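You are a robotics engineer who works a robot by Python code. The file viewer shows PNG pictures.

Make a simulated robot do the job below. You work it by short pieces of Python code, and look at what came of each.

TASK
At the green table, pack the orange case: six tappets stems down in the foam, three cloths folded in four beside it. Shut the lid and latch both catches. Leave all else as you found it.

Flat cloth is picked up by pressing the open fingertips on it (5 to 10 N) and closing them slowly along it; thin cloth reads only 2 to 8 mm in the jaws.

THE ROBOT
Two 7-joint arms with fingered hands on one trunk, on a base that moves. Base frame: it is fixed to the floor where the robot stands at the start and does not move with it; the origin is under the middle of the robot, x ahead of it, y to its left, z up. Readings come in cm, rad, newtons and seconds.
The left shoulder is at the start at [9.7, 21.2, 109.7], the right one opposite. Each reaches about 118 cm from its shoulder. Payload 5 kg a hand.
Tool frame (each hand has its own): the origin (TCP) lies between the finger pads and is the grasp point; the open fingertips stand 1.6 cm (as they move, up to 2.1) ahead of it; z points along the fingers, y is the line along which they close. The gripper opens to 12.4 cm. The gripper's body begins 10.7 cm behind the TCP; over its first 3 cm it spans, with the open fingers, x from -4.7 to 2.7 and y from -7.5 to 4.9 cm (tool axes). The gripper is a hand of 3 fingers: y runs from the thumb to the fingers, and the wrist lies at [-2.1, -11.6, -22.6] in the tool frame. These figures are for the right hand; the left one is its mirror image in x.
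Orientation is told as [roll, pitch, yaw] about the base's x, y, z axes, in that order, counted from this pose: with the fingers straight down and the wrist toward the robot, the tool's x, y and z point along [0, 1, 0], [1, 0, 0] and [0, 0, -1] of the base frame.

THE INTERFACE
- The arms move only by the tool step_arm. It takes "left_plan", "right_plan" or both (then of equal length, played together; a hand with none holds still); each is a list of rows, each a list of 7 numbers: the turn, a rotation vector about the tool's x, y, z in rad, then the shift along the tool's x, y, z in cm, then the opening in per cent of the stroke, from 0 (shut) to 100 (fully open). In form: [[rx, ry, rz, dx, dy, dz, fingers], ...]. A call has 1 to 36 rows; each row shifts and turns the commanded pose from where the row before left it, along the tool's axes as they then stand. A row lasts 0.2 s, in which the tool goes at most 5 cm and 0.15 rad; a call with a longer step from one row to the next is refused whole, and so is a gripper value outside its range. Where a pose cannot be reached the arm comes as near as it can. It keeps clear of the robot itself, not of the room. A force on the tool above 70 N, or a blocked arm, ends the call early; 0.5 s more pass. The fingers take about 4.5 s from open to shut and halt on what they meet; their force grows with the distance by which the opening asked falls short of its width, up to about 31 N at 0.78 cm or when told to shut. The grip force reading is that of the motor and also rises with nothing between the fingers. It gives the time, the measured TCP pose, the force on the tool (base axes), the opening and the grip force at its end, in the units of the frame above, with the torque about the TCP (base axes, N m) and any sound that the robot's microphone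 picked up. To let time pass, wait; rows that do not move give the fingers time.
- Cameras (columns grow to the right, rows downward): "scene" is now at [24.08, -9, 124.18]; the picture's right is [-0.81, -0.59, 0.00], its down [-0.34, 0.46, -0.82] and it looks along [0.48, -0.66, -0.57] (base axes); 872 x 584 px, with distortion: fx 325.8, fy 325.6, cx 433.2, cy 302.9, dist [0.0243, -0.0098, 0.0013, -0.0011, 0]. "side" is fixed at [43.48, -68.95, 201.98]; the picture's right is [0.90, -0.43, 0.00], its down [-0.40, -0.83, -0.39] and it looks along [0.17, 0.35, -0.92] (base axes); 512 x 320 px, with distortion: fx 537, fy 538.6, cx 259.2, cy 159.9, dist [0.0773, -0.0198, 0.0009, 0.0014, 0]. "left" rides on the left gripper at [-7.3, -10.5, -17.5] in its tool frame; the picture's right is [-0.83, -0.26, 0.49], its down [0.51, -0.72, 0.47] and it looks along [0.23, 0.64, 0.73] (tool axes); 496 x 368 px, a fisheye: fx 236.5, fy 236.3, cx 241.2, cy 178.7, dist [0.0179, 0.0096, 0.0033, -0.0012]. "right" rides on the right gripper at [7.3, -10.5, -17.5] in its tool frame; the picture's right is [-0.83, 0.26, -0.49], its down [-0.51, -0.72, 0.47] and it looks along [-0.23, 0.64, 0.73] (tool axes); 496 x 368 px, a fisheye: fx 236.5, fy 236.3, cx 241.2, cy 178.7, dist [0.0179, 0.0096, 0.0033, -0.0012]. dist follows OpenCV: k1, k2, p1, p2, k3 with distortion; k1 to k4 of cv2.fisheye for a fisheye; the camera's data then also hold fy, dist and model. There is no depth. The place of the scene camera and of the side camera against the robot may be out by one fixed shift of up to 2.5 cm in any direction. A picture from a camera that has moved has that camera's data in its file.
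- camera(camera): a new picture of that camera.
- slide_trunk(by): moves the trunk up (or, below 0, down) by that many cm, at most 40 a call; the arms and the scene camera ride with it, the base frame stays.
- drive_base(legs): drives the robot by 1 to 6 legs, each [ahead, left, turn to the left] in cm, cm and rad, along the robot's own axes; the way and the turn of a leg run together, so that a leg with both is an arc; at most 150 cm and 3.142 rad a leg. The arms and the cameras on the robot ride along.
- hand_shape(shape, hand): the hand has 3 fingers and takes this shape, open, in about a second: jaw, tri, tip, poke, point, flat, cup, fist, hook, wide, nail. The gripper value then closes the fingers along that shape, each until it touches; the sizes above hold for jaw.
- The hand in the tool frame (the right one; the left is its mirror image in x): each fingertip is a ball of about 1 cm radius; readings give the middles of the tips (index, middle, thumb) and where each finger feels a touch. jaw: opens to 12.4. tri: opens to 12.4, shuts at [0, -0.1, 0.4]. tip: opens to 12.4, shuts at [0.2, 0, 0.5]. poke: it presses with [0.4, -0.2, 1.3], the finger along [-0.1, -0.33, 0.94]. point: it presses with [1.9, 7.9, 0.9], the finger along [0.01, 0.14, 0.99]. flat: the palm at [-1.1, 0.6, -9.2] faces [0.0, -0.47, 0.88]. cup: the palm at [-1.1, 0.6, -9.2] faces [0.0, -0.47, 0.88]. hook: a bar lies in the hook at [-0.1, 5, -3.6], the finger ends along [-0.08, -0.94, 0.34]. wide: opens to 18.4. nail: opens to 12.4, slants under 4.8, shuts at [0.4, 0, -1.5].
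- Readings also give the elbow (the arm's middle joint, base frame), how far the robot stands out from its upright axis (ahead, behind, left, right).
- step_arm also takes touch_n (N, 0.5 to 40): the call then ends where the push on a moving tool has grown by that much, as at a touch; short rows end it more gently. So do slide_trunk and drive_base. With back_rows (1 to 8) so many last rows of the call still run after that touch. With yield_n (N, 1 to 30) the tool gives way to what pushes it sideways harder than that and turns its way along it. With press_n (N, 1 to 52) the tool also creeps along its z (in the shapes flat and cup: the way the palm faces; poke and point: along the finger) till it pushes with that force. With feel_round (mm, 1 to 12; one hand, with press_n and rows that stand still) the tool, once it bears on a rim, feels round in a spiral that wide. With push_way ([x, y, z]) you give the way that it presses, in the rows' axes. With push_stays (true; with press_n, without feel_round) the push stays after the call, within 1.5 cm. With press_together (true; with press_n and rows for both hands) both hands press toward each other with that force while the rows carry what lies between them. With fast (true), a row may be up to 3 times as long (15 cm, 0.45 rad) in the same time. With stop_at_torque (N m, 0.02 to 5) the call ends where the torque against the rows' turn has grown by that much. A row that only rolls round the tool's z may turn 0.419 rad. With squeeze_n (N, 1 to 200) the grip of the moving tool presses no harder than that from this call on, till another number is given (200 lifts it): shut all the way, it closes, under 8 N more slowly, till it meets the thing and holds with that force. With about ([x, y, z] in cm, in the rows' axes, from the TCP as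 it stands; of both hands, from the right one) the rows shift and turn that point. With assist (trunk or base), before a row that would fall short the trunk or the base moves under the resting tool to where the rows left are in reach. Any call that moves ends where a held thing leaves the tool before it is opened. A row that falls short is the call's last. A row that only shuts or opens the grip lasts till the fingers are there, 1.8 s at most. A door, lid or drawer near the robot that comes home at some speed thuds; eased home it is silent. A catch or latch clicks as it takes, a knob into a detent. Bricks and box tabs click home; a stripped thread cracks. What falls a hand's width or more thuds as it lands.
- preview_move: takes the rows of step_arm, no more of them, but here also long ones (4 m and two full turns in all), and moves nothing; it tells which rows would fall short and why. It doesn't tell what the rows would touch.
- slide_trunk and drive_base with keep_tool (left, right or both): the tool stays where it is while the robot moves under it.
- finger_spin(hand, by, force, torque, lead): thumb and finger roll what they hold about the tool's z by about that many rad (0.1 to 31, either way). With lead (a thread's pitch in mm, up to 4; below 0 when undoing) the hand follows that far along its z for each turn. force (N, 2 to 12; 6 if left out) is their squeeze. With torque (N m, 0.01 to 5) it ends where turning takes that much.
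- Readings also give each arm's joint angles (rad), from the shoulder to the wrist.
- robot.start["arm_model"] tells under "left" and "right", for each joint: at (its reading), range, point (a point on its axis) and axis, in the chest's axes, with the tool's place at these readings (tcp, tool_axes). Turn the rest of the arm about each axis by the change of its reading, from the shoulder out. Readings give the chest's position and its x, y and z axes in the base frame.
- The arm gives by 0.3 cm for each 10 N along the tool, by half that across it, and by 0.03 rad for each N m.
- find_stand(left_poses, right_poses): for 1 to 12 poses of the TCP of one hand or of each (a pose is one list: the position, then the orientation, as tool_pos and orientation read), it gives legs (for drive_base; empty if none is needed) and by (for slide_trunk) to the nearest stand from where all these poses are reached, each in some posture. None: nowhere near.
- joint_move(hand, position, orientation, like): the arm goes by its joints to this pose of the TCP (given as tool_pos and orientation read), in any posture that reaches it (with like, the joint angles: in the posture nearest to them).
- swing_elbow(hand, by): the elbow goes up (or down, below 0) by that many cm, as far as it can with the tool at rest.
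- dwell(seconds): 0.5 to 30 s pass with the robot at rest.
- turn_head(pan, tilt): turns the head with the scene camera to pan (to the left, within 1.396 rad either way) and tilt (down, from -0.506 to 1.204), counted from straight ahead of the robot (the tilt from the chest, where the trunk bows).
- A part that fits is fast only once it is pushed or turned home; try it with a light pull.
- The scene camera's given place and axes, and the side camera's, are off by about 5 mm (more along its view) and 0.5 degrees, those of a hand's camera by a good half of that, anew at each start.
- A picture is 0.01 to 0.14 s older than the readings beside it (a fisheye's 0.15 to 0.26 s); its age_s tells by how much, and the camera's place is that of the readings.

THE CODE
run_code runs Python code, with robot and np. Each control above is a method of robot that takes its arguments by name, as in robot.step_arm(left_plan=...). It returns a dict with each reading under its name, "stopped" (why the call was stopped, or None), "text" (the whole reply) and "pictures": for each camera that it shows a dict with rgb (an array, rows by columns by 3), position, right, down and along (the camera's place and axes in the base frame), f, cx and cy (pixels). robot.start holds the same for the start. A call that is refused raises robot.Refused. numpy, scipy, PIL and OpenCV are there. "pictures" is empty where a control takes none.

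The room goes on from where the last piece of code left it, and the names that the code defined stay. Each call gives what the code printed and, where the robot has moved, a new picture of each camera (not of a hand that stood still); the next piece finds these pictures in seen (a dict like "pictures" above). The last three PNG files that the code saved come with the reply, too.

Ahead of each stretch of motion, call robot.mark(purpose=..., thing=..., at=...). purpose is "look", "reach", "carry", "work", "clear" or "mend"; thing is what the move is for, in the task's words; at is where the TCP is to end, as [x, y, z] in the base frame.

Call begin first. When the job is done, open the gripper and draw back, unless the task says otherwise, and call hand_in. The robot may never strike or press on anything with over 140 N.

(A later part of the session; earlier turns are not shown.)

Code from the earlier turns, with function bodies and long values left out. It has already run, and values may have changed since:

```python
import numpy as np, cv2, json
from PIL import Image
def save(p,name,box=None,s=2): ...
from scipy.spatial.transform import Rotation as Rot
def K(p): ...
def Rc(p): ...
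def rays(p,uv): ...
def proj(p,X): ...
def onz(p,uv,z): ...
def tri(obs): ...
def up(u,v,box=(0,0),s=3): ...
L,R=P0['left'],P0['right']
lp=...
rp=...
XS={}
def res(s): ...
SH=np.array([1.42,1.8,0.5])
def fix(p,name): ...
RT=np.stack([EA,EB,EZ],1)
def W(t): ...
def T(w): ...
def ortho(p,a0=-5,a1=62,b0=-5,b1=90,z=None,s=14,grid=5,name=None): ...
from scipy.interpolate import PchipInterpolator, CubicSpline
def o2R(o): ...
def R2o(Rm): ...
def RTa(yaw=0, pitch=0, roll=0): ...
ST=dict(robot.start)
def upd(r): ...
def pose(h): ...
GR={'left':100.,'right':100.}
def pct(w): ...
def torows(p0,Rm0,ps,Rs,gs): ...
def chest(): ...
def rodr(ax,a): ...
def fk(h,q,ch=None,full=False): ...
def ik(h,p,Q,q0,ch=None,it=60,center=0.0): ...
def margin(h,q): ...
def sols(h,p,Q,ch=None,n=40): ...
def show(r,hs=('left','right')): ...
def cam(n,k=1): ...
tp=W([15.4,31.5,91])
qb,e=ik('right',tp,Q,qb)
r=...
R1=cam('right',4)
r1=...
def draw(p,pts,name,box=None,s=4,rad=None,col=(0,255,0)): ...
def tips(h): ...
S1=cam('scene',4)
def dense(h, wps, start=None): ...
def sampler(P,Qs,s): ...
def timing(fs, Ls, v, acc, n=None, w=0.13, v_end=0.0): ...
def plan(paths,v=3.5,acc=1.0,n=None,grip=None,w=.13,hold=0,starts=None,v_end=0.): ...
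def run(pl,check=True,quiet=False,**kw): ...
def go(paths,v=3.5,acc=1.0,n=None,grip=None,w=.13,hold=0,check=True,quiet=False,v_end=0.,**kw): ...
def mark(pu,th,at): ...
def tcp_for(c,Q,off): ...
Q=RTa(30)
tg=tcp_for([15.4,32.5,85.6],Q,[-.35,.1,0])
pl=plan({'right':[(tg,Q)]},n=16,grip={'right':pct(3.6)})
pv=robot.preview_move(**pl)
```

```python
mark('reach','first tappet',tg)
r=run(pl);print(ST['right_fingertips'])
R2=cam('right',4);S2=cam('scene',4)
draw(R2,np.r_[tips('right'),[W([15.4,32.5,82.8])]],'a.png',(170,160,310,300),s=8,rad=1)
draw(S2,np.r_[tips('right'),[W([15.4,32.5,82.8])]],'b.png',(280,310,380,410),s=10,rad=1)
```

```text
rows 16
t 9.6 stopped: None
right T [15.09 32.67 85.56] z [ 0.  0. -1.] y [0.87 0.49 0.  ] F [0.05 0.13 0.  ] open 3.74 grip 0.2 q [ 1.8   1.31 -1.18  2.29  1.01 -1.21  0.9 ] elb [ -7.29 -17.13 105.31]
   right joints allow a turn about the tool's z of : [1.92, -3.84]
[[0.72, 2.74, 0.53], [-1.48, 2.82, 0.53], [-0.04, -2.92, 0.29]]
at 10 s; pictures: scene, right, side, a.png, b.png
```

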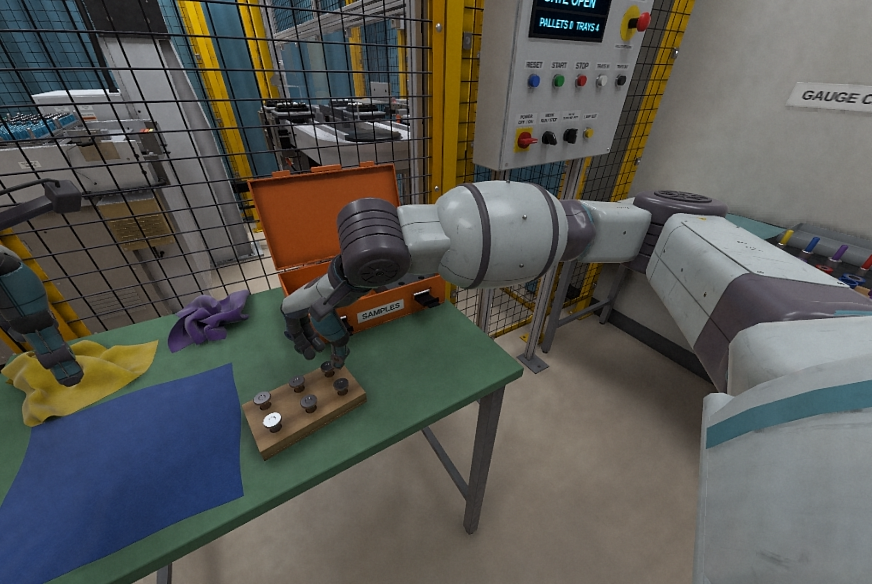

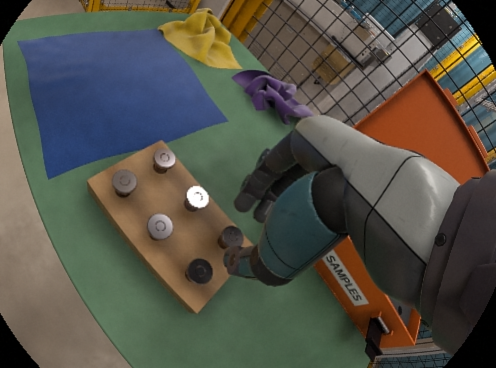

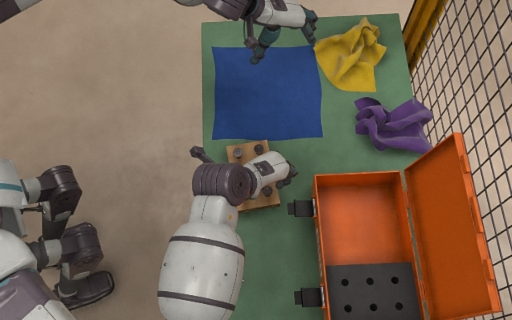

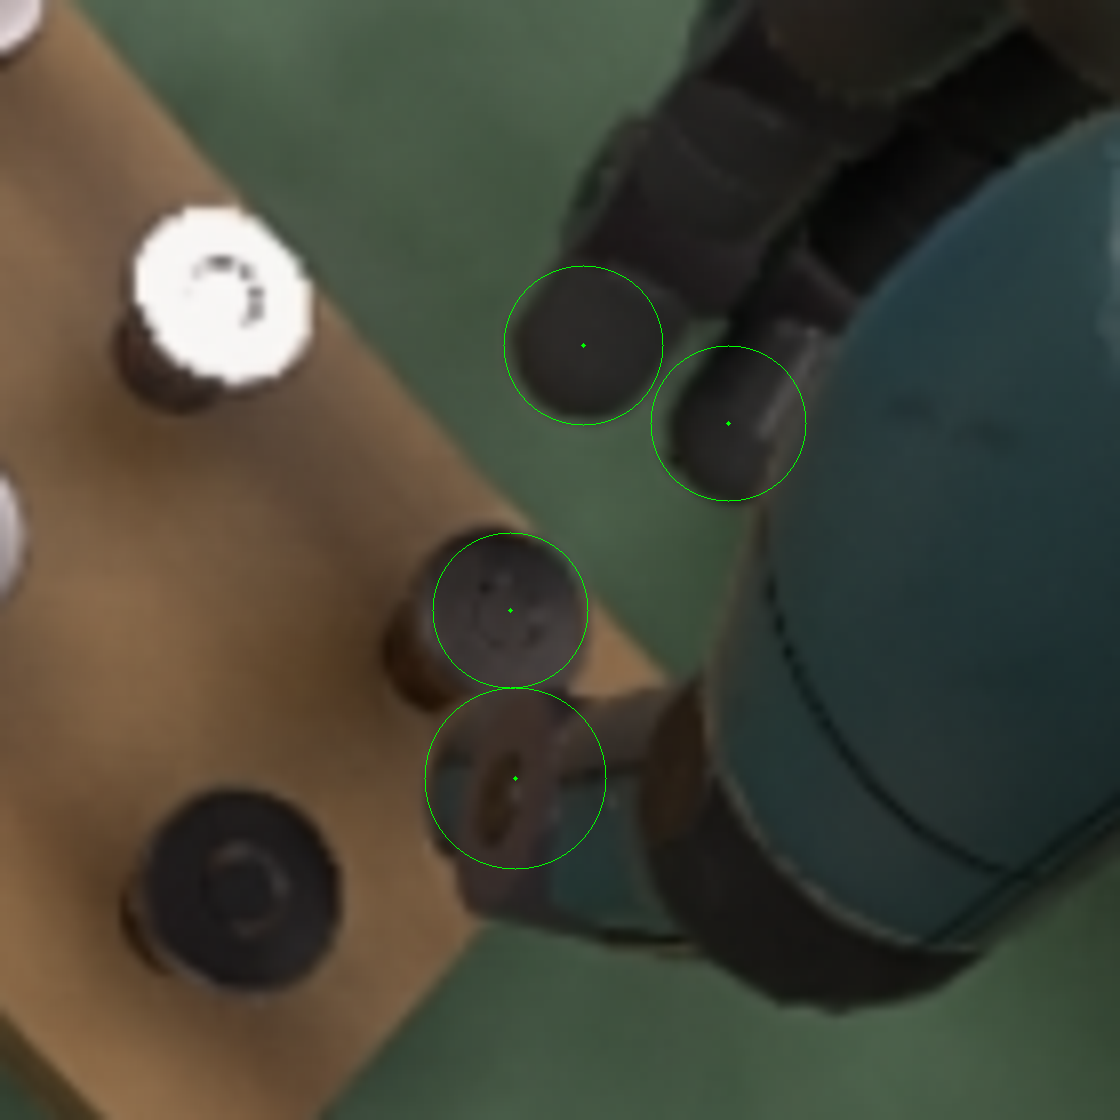

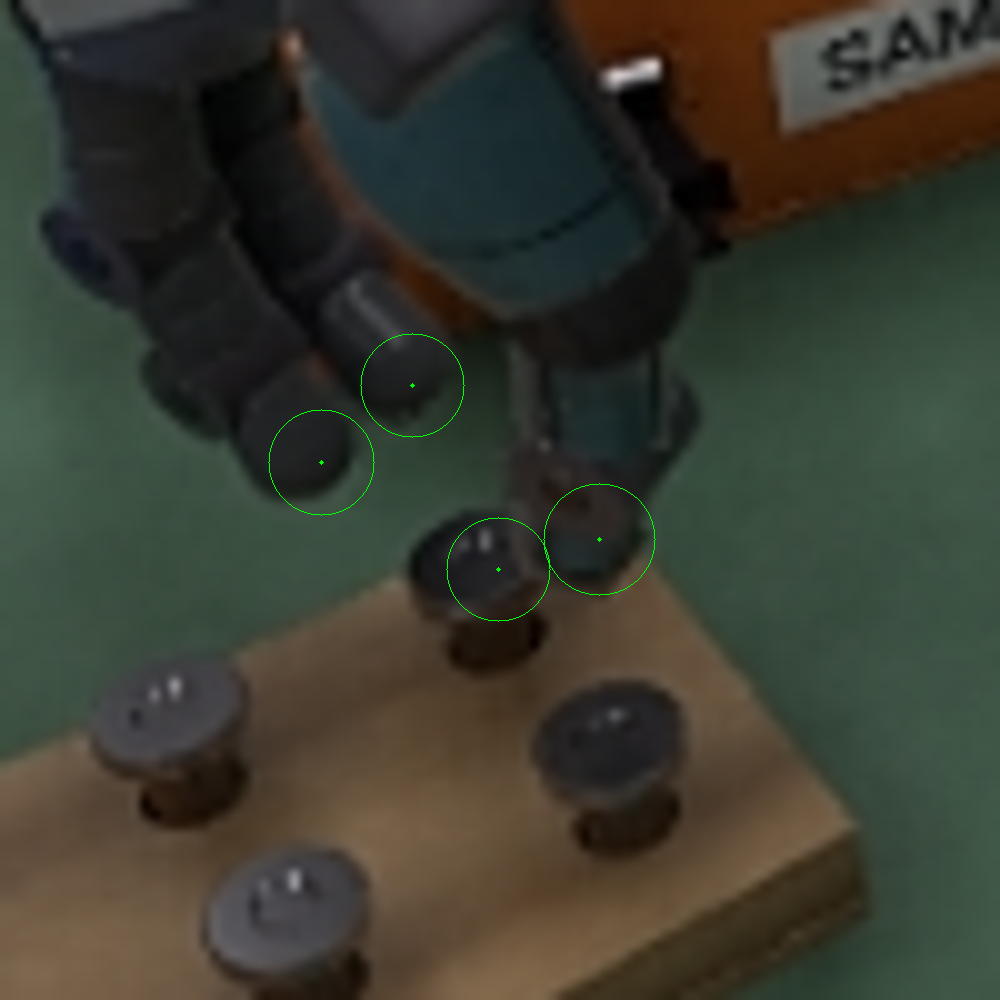

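```python
tg=tcp_for([15.4,32.55,82.8],Q,[-.35,0,0])
mark('reach','first tappet',tg)
r=go({'right':[(tg,Q)]},v=1.2,acc=.6,touch_n=5)
def grip(h,g,n=1,**kw):
    r=robot.step_arm(**{h+'_plan':[[0,0,0,0,0,0,g]]*n},**kw);GR[h]=g;return show(r,[h])
if not r['stopped']:
    r=grip('right',0,1,squeeze_n=10);print(ST['right_fingertips'])
R2=cam('right',4);S2=cam('scene',4)
draw(R2,tips('right'),'a.png',(170,160,310,300),s=8)
draw(S2,tips('right'),'b.png',(280,310,380,410),s=10)
```

```text
rows 5
t 11.3 stopped: None
right T [15.19 32.87 82.74] z [-0.  0. -1.] y [ 0.87  0.5  -0.  ] F [0.18 0.08 0.1 ] open 3.74 grip 0.1 q [ 1.75  1.31 -1.2   2.27  0.96 -1.17  0.91] elb [ -7.25 -16.98 104.4 ]
   right joints allow a turn about the tool's z of : [1.92, -3.84]
t 13.0 stopped: None
right T [15.21 32.89 82.75] z [-0.  0. -1.] y [0.87 0.5  0.  ] F [-0.13  0.05  0.1 ] open 1.86 grip 7.0 q [ 1.75  1.31 -1.2   2.27  0.96 -1.17  0.91] elb [ -7.25 -16.98 104.4 ]
   left_mean force : [-0.35, 0.05, 0.02]
   right_mean force : [0.1, 0.15, 0.19]
   right_touch : [[0.39, 0.89, 0.55], [-1.16, 0.88, 0.64], [-0.28, -1.27, 0.34]]
   right joints allow a turn about the tool's z of : [1.92, -3.84]
[[1.03, 1.44, 0.42], [-1.64, 1.71, 0.47], [0.01, -2.08, 0.31]]
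at 13 s; pictures: scene, right, side, a.png, b.png
```

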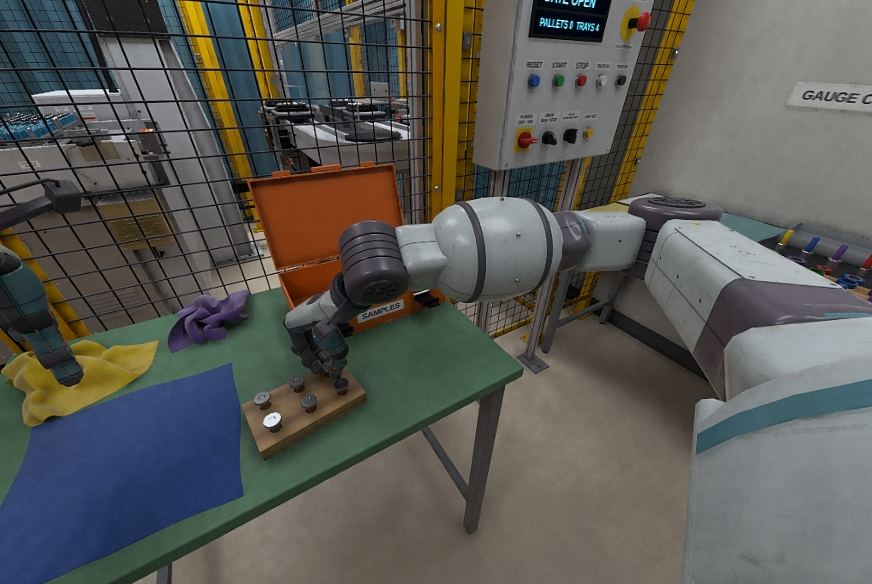

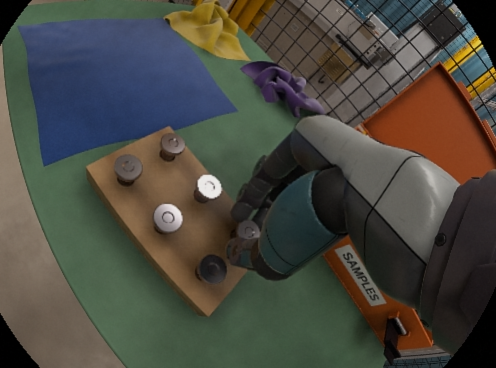

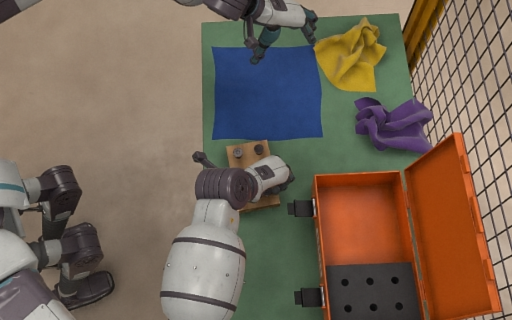

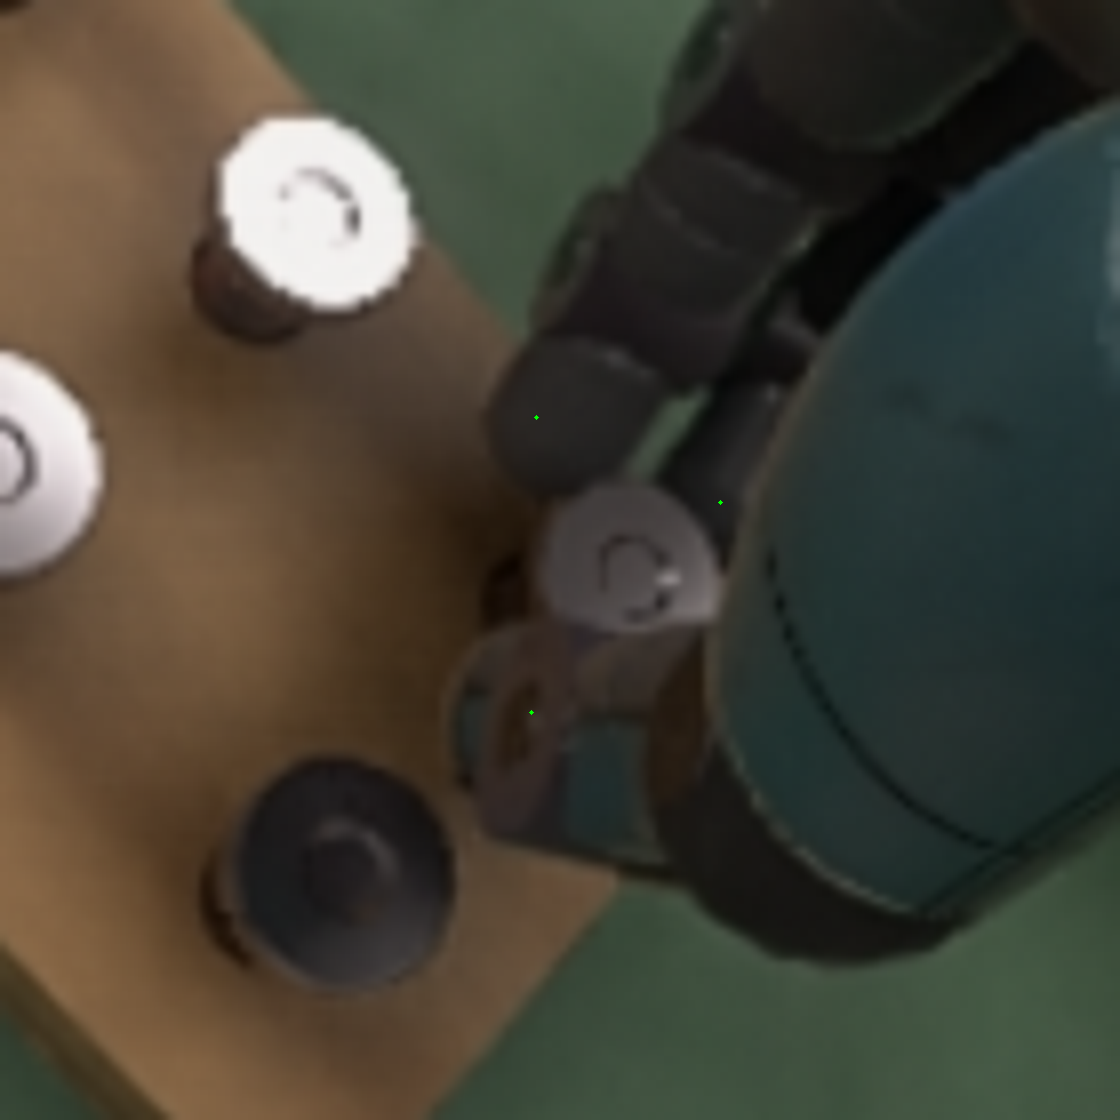

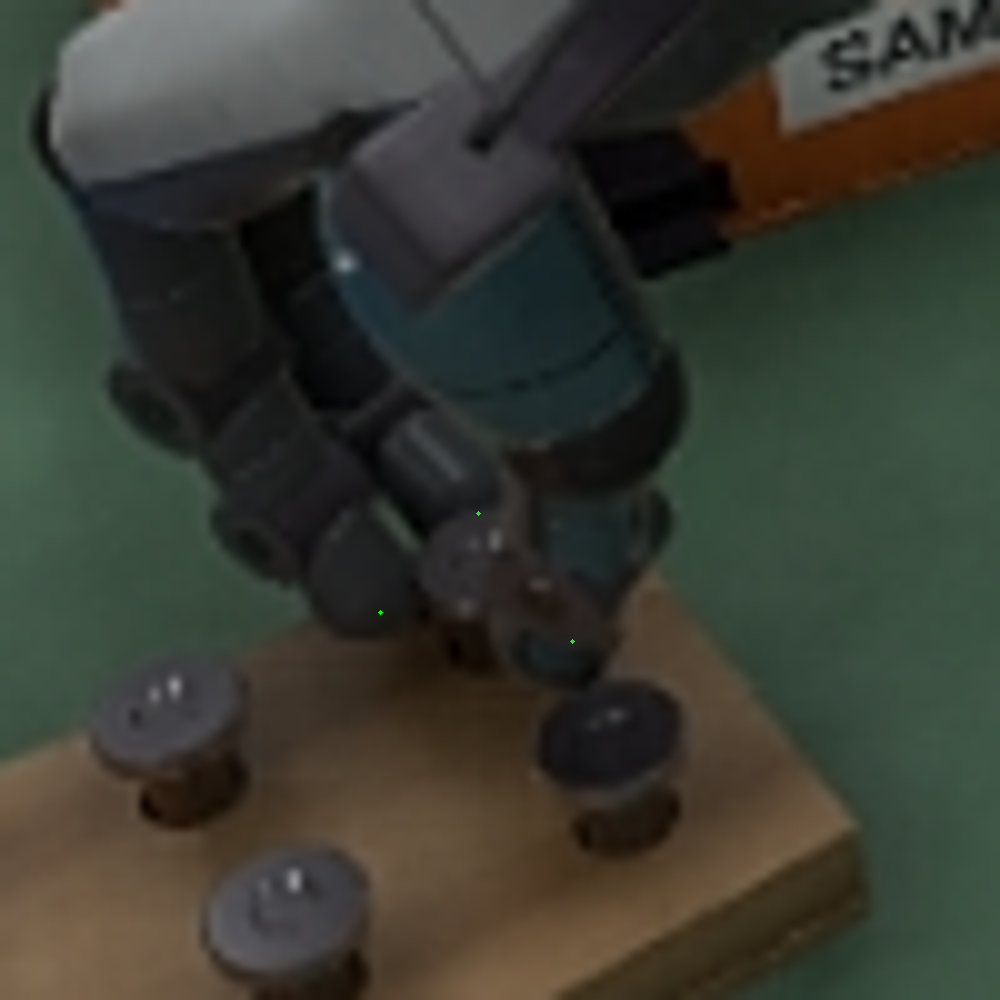

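```python
Qh=RTa(12)
p=T(pose('right')[0])
tg=tcp_for([41.6,10.0,90.2],Qh,[-.38,0,0])
mark('carry','first tappet',tg)
r=go({'right':[(p+[0,0,2.5],Q),(p+[0,0,4.5],Q),(p+[7,-9,10.5],RTa(23)),(tg+[-5,2.5,3.2],RTa(15)),(tg,Qh)]},v=3.2,acc=.5)
print(ST['right_fingertips'],r.get('right_touch'))
R2=cam('right',4);S2=cam('scene',4)
HS=np.array([[a,b,84.75] for a in(42.05,36.68,31.3) for b in(10.25,4.87)])
draw(R2,np.r_[tips('right'),W(HS)],'a.png',(170,160,330,330),s=7)
draw(S2,np.r_[tips('right'),W(HS)],'b.png',(350,205,450,305),s=10)
```

```text
rows 20
t 17.3 stopped: None
right T [41.54 10.44 90.33] z [-0.01 -0.01 -1.  ] y [ 0.98  0.21 -0.01] F [-0.22  0.02 -0.6 ] open 1.59 grip 6.8 q [ 1.92  1.31 -1.16  1.56  1.23 -1.14  0.45] elb [ -6.66 -16.76 106.79]
   right_touch : [[0.3, 0.79, 0.5], [-1.28, 0.91, 0.51], [-0.24, -1.28, 0.25]]
   right joints allow a turn about the tool's z of : [2.967, -2.094]
[[0.86, 1.28, 0.48], [-1.58, 1.63, 0.51], [0.01, -2.08, 0.31]] [[0.3, 0.79, 0.5], [-1.28, 0.91, 0.51], [-0.24, -1.28, 0.25]]
at 17 s; pictures: scene, right, side, a.png, b.png
```

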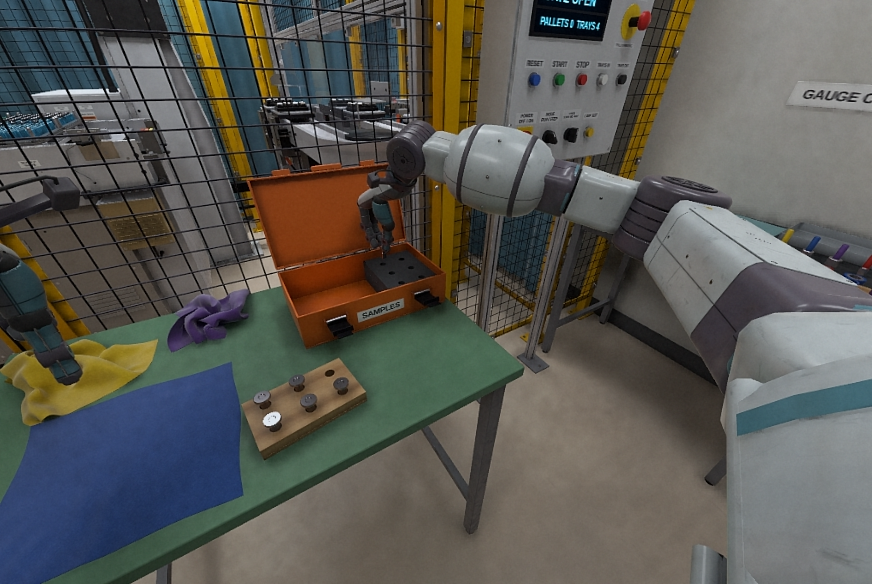

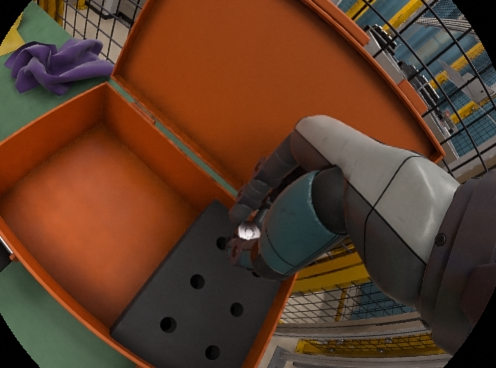

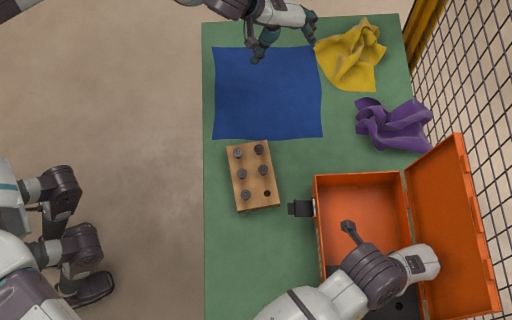

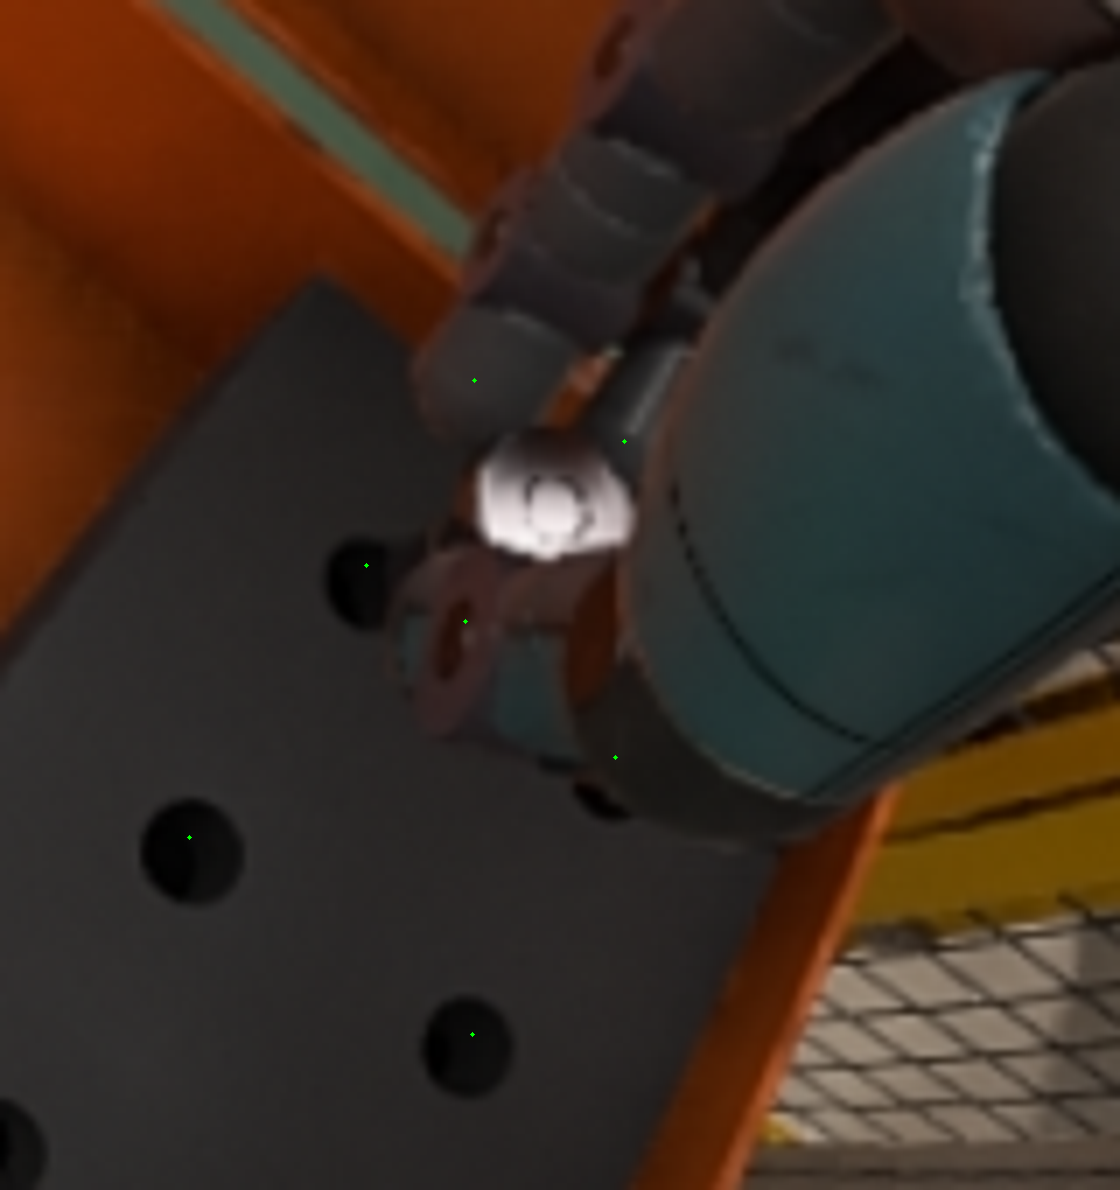

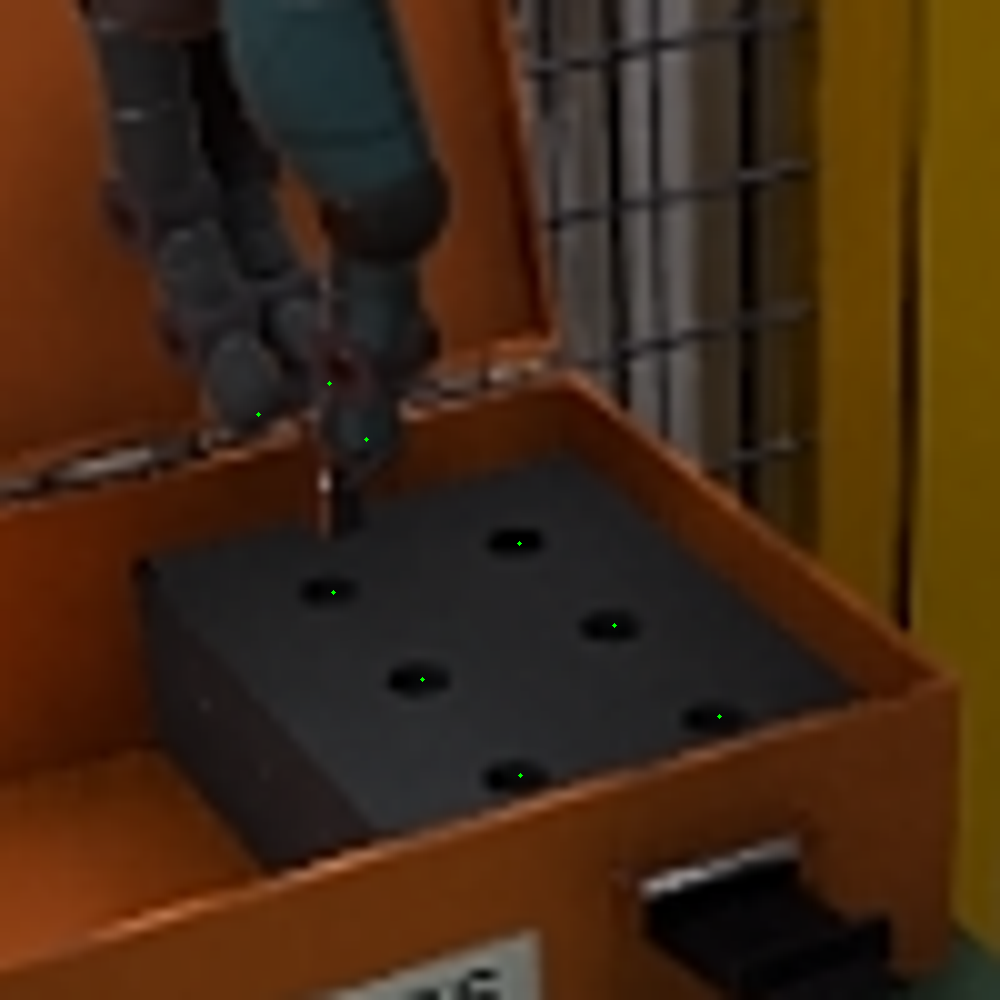

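```python
def camf(n,k=8,gain=1.0,gam=1.0):
    ps=[robot.camera(camera=n)['pictures'][n] for i in range(k)]
    p=fix(ps[-1],n);a=np.mean([q['rgb'] for q in ps],0)
    p['rgb']=np.clip(255*(a*gain/255)**gam,0,255).astype(np.uint8);return p
R2=camf('right',10,2.2,.8);S2=camf('scene',10,2.5,.8)
p,Qn=pose('right')
ax=[p+Qn@np.array([-.38,-.1,z]) for z in (.2,1.2,2.2,3.2,4.2)]
draw(R2,ax,'a.png',(205,205,275,275),s=15)
draw(S2,ax,'b.png',(365,228,405,273),s=24)
```

```text
at 17 s; pictures: a.png, b.png
```

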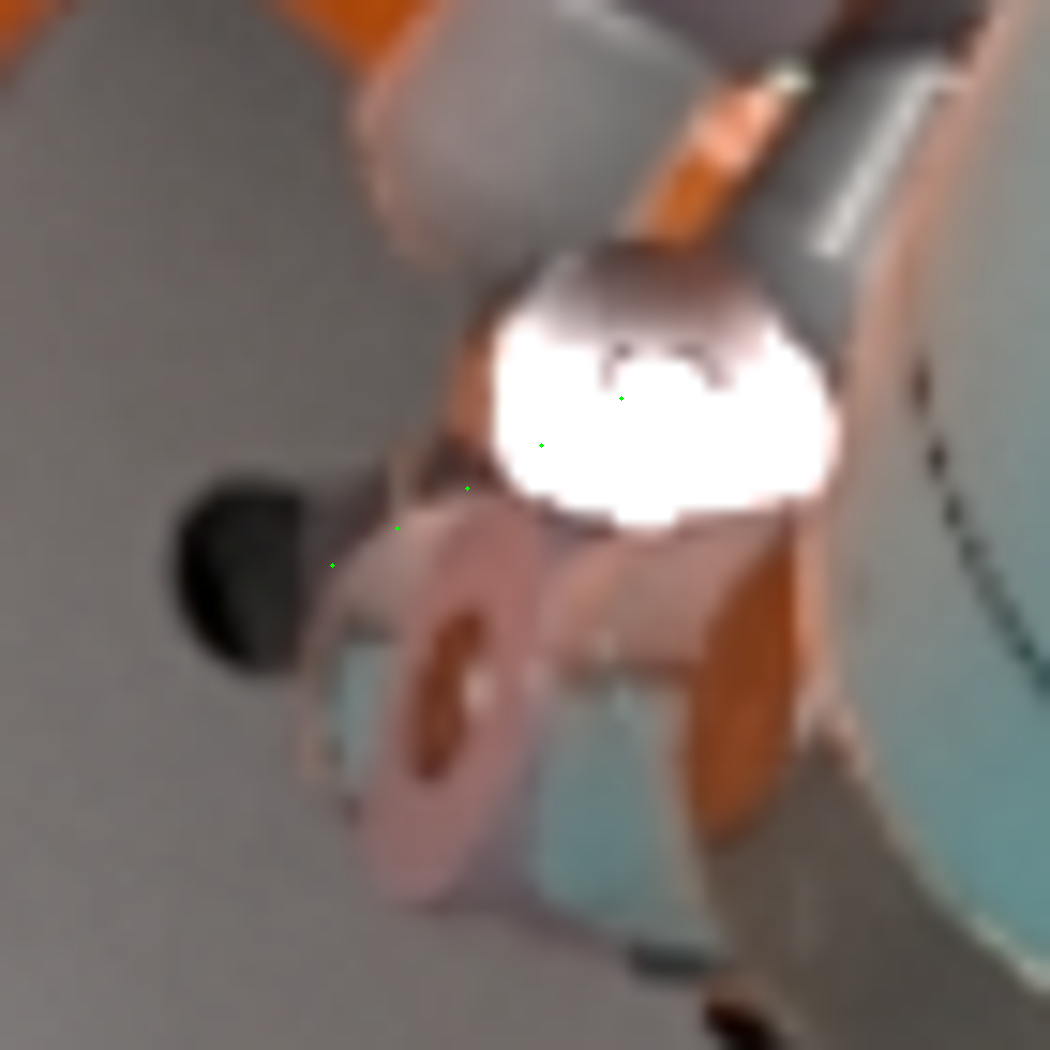

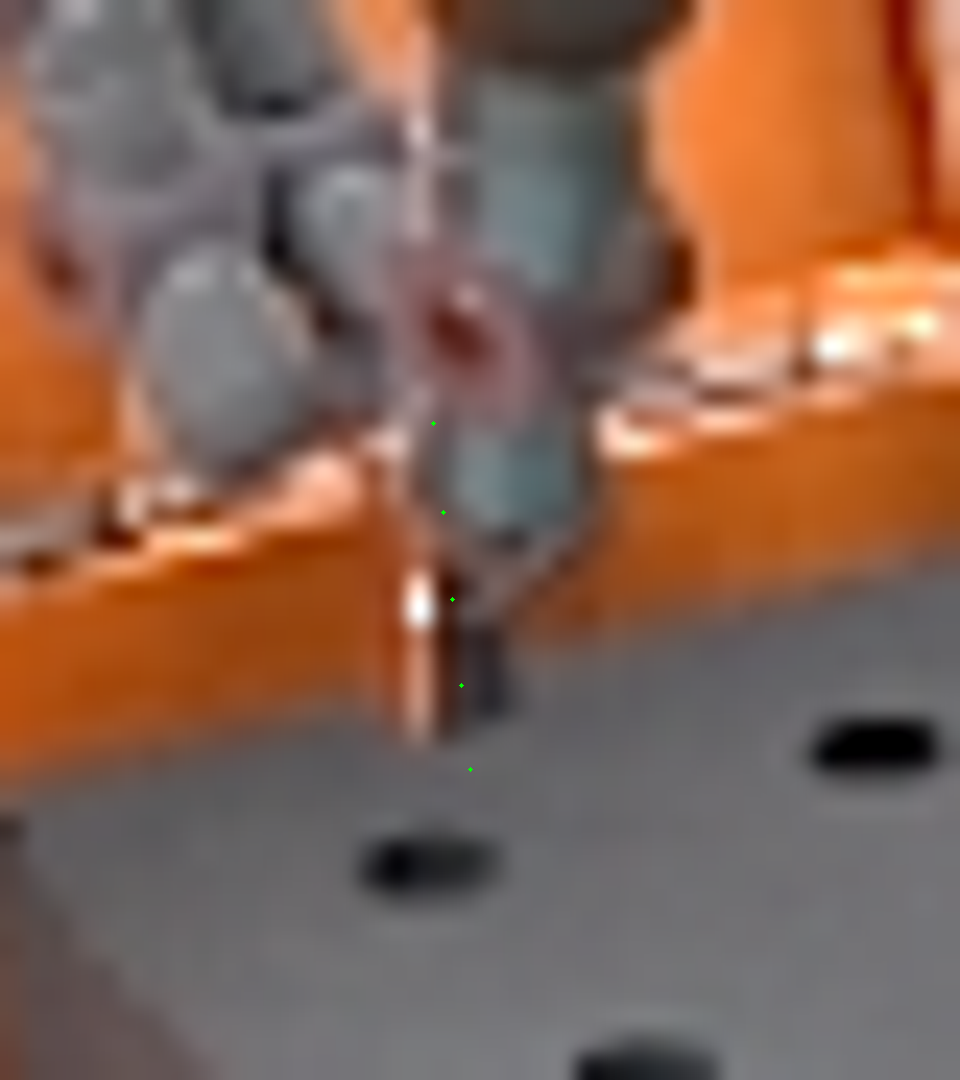

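```python
bR=(205,205);bS=(365,228)
tip,e=tri([(R2,up(378,560,bR,15)),(S2,up(446,712,bS,24))]);print('tip',T(tip),e,'tool',Qn.T@(tip-p))
ho,e=tri([(R2,up(272,575,bR,15)),(S2,up(430,868,bS,24))]);print('hole',T(ho),e)
def blob(p,uv,r=7,thr=.55):
    u,v=int(round(uv[0])),int(round(uv[1]));g=p['rgb'][v-r:v+r+1,u-r:u+r+1].astype(float).mean(2)
    bg=np.median(np.r_[g[0],g[-1],g[:,0],g[:,-1]]);w=np.clip((bg*.8-g)/(bg*.3),0,1)
    yy,xx=np.mgrid[-r:r+1,-r:r+1];return np.array([u+(w*xx).sum()/w.sum(),v+(w*yy).sum()/w.sum()]),w.sum()
for H in HS[2:]:
    a,A=blob(R2,proj(R2,W(H))[0]+[0,2],12);b,B=blob(S2,proj(S2,W(H))[0],5)
    X,e=tri([(R2,a),(S2,b)]);print(H,T(X),e,'onz',T(onz(R2,[a],84.75)[0]),'dia',2*np.sqrt(A/np.pi/abs(rays(R2,a)[0][2]))*np.linalg.norm(X-R2['position'])/236.5)
```

```text
tip [41.38 10.11 86.91] [array([-0.9, -1.2]), array([ 0.6, -0.1])] tool [-0.27 -0.2   3.42]
hole [41.85 10.24 84.88] [array([-1. , -1.4]), array([ 0.8, -0.1])]
[36.68 10.25 84.75] [36.52 10.27 84.86] [array([-0.9, -1.1]), array([ 0.6, -0.1])] onz [36.51 10.11 84.75] dia 1.5835732294687392
[36.68  4.87 84.75] [36.39  5.06 84.97] [array([-0.7, -0.6]), array([ 0.3, -0.2])] onz [36.44  4.86 84.75] dia 1.5835159964321246
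[31.3  10.25 84.75] [31.27 10.26 84.76] [array([-0.8, -0.9]), array([ 0.5, -0.1])] onz [31.24 10.15 84.75] dia 1.648525608911953
[31.3   4.87 84.75] [31.18  4.99 84.77] [array([-0.6, -0.5]), array([ 0.3, -0.1])] onz [31.17  4.9  84.75] dia 1.6635066996805026
at 17 s; pictures: none, as the robot has not moved
```

```python
p=T(pose('right')[0]);tg=p+[.42,.13,0];tg[2]=86.5
mark('carry','first tappet',tg)
r=go({'right':[([tg[0],tg[1],89.0],Qh),(tg,Qh)]},v=.45,acc=.3,touch_n=2.5)
print(ST['right_fingertips'],r.get('right_touch'))
R2=camf('right',4,1.8,.8);S2=camf('scene',6,2.5,.8)
save(R2,'a.png',(195,195,295,295),s=10)
save(S2,'b.png',(360,228,420,288),s=16)
```

```text
rows 10
t 19.3 stopped: stopped in row 8 (right hand): the force on the tool changed by as much as was asked; the commanded pose now lies on the row's line, as far along as the tool got
right T [41.94 10.61 88.3 ] z [ 0.  0. -1.] y [0.98 0.21 0.  ] F [-0.41 -0.06 -0.7 ] open 1.59 grip 7.1 q [ 1.88  1.3  -1.16  1.55  1.22 -1.09  0.46] elb [ -6.69 -16.75 106.19]
   right_touch : [[0.29, 0.8, 0.52], [-1.33, 0.9, 0.44], [-0.25, -1.3, 0.27]]
   right joints allow a turn about the tool's z of : [2.967, -2.094]
   stopped in row 8 (right hand) : the force on the tool changed by as much as was asked; the commanded pose now lies on the row's line, as far along as the tool got
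[[0.86, 1.28, 0.48], [-1.65, 1.6, 0.38], [0.01, -2.08, 0.31]] [[0.29, 0.8, 0.52], [-1.33, 0.9, 0.44], [-0.25, -1.3, 0.27]]
at 19 s; pictures: scene, right, side, a.png, b.png
```

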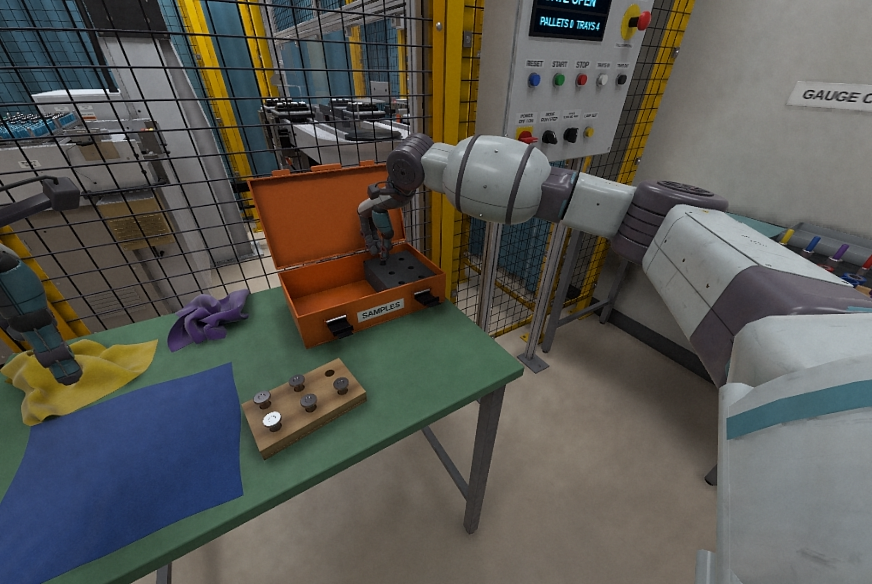

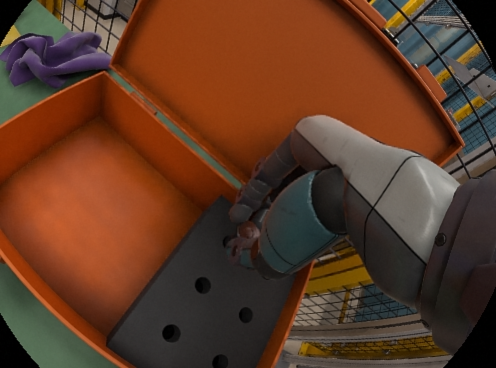

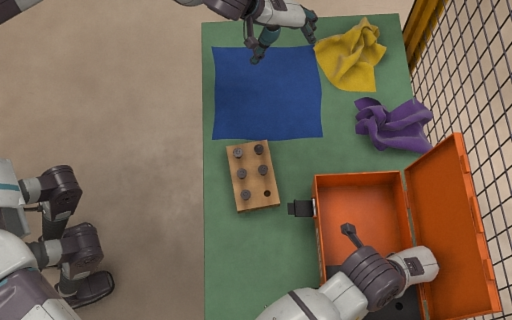

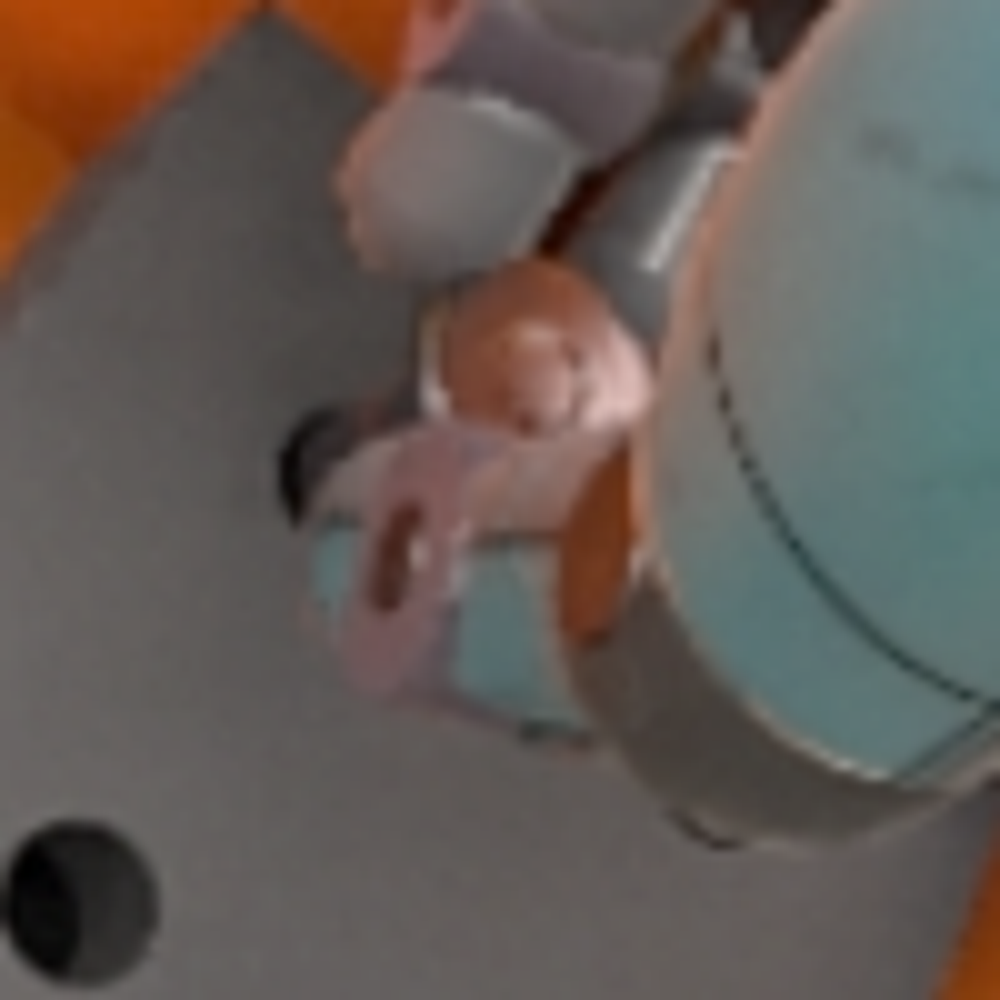

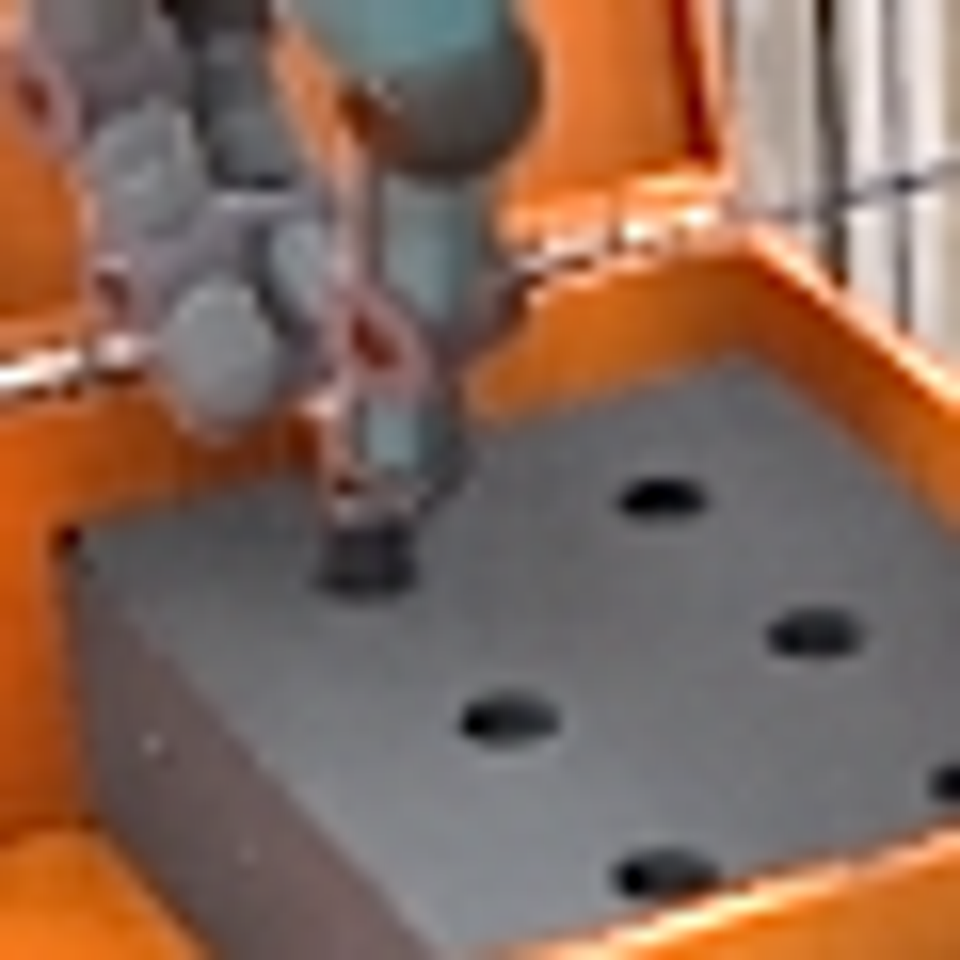

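```python
R2=camf('right',12,3.0,.9)
p,Qn=pose('right')
def circ(c,r,n=24): 
    t=np.linspace(0,2*np.pi,n,endpoint=False);return W(np.array(c)+np.c_[r*np.cos(t),r*np.sin(t),0*t])
# hole grid from this picture
def holes_in(Rp,idx,z=84.8):
    out={}
    for i in idx:
        a,A=blob(Rp,proj(Rp,W(HS[i]))[0]+[0,2],12);out[i]=T(onz(Rp,[a],z)[0])
    return out
hh=holes_in(R2,[2,3,4]);print(hh)
h0=hh[2]+(hh[2]-hh[4]);print(h0,T(p))
im=draw(R2,np.r_[circ(h0,.8),[W(h0)]],'a.png',(215,215,265,265),s=20)
save(R2,'b.png',(215,215,265,265),s=20)
print(proj(R2,W(h0+[1,0,0]))-proj(R2,W(h0)),proj(R2,W(h0+[0,1,0]))-proj(R2,W(h0)),proj(R2,W(h0+[0,0,1]))-proj(R2,W(h0)))
```

```text
{2: array([36.32, 10.2 , 84.8 ]), 3: array([36.24,  4.92, 84.8 ]), 4: array([31.02, 10.23, 84.8 ])}
[41.63 10.17 84.8 ] [41.94 10.61 88.3 ]
[[ 4.39 -7.13]] [[-7.5  -5.93]] [[ 4.54 -2.55]]
at 19 s; pictures: a.png, b.png
```

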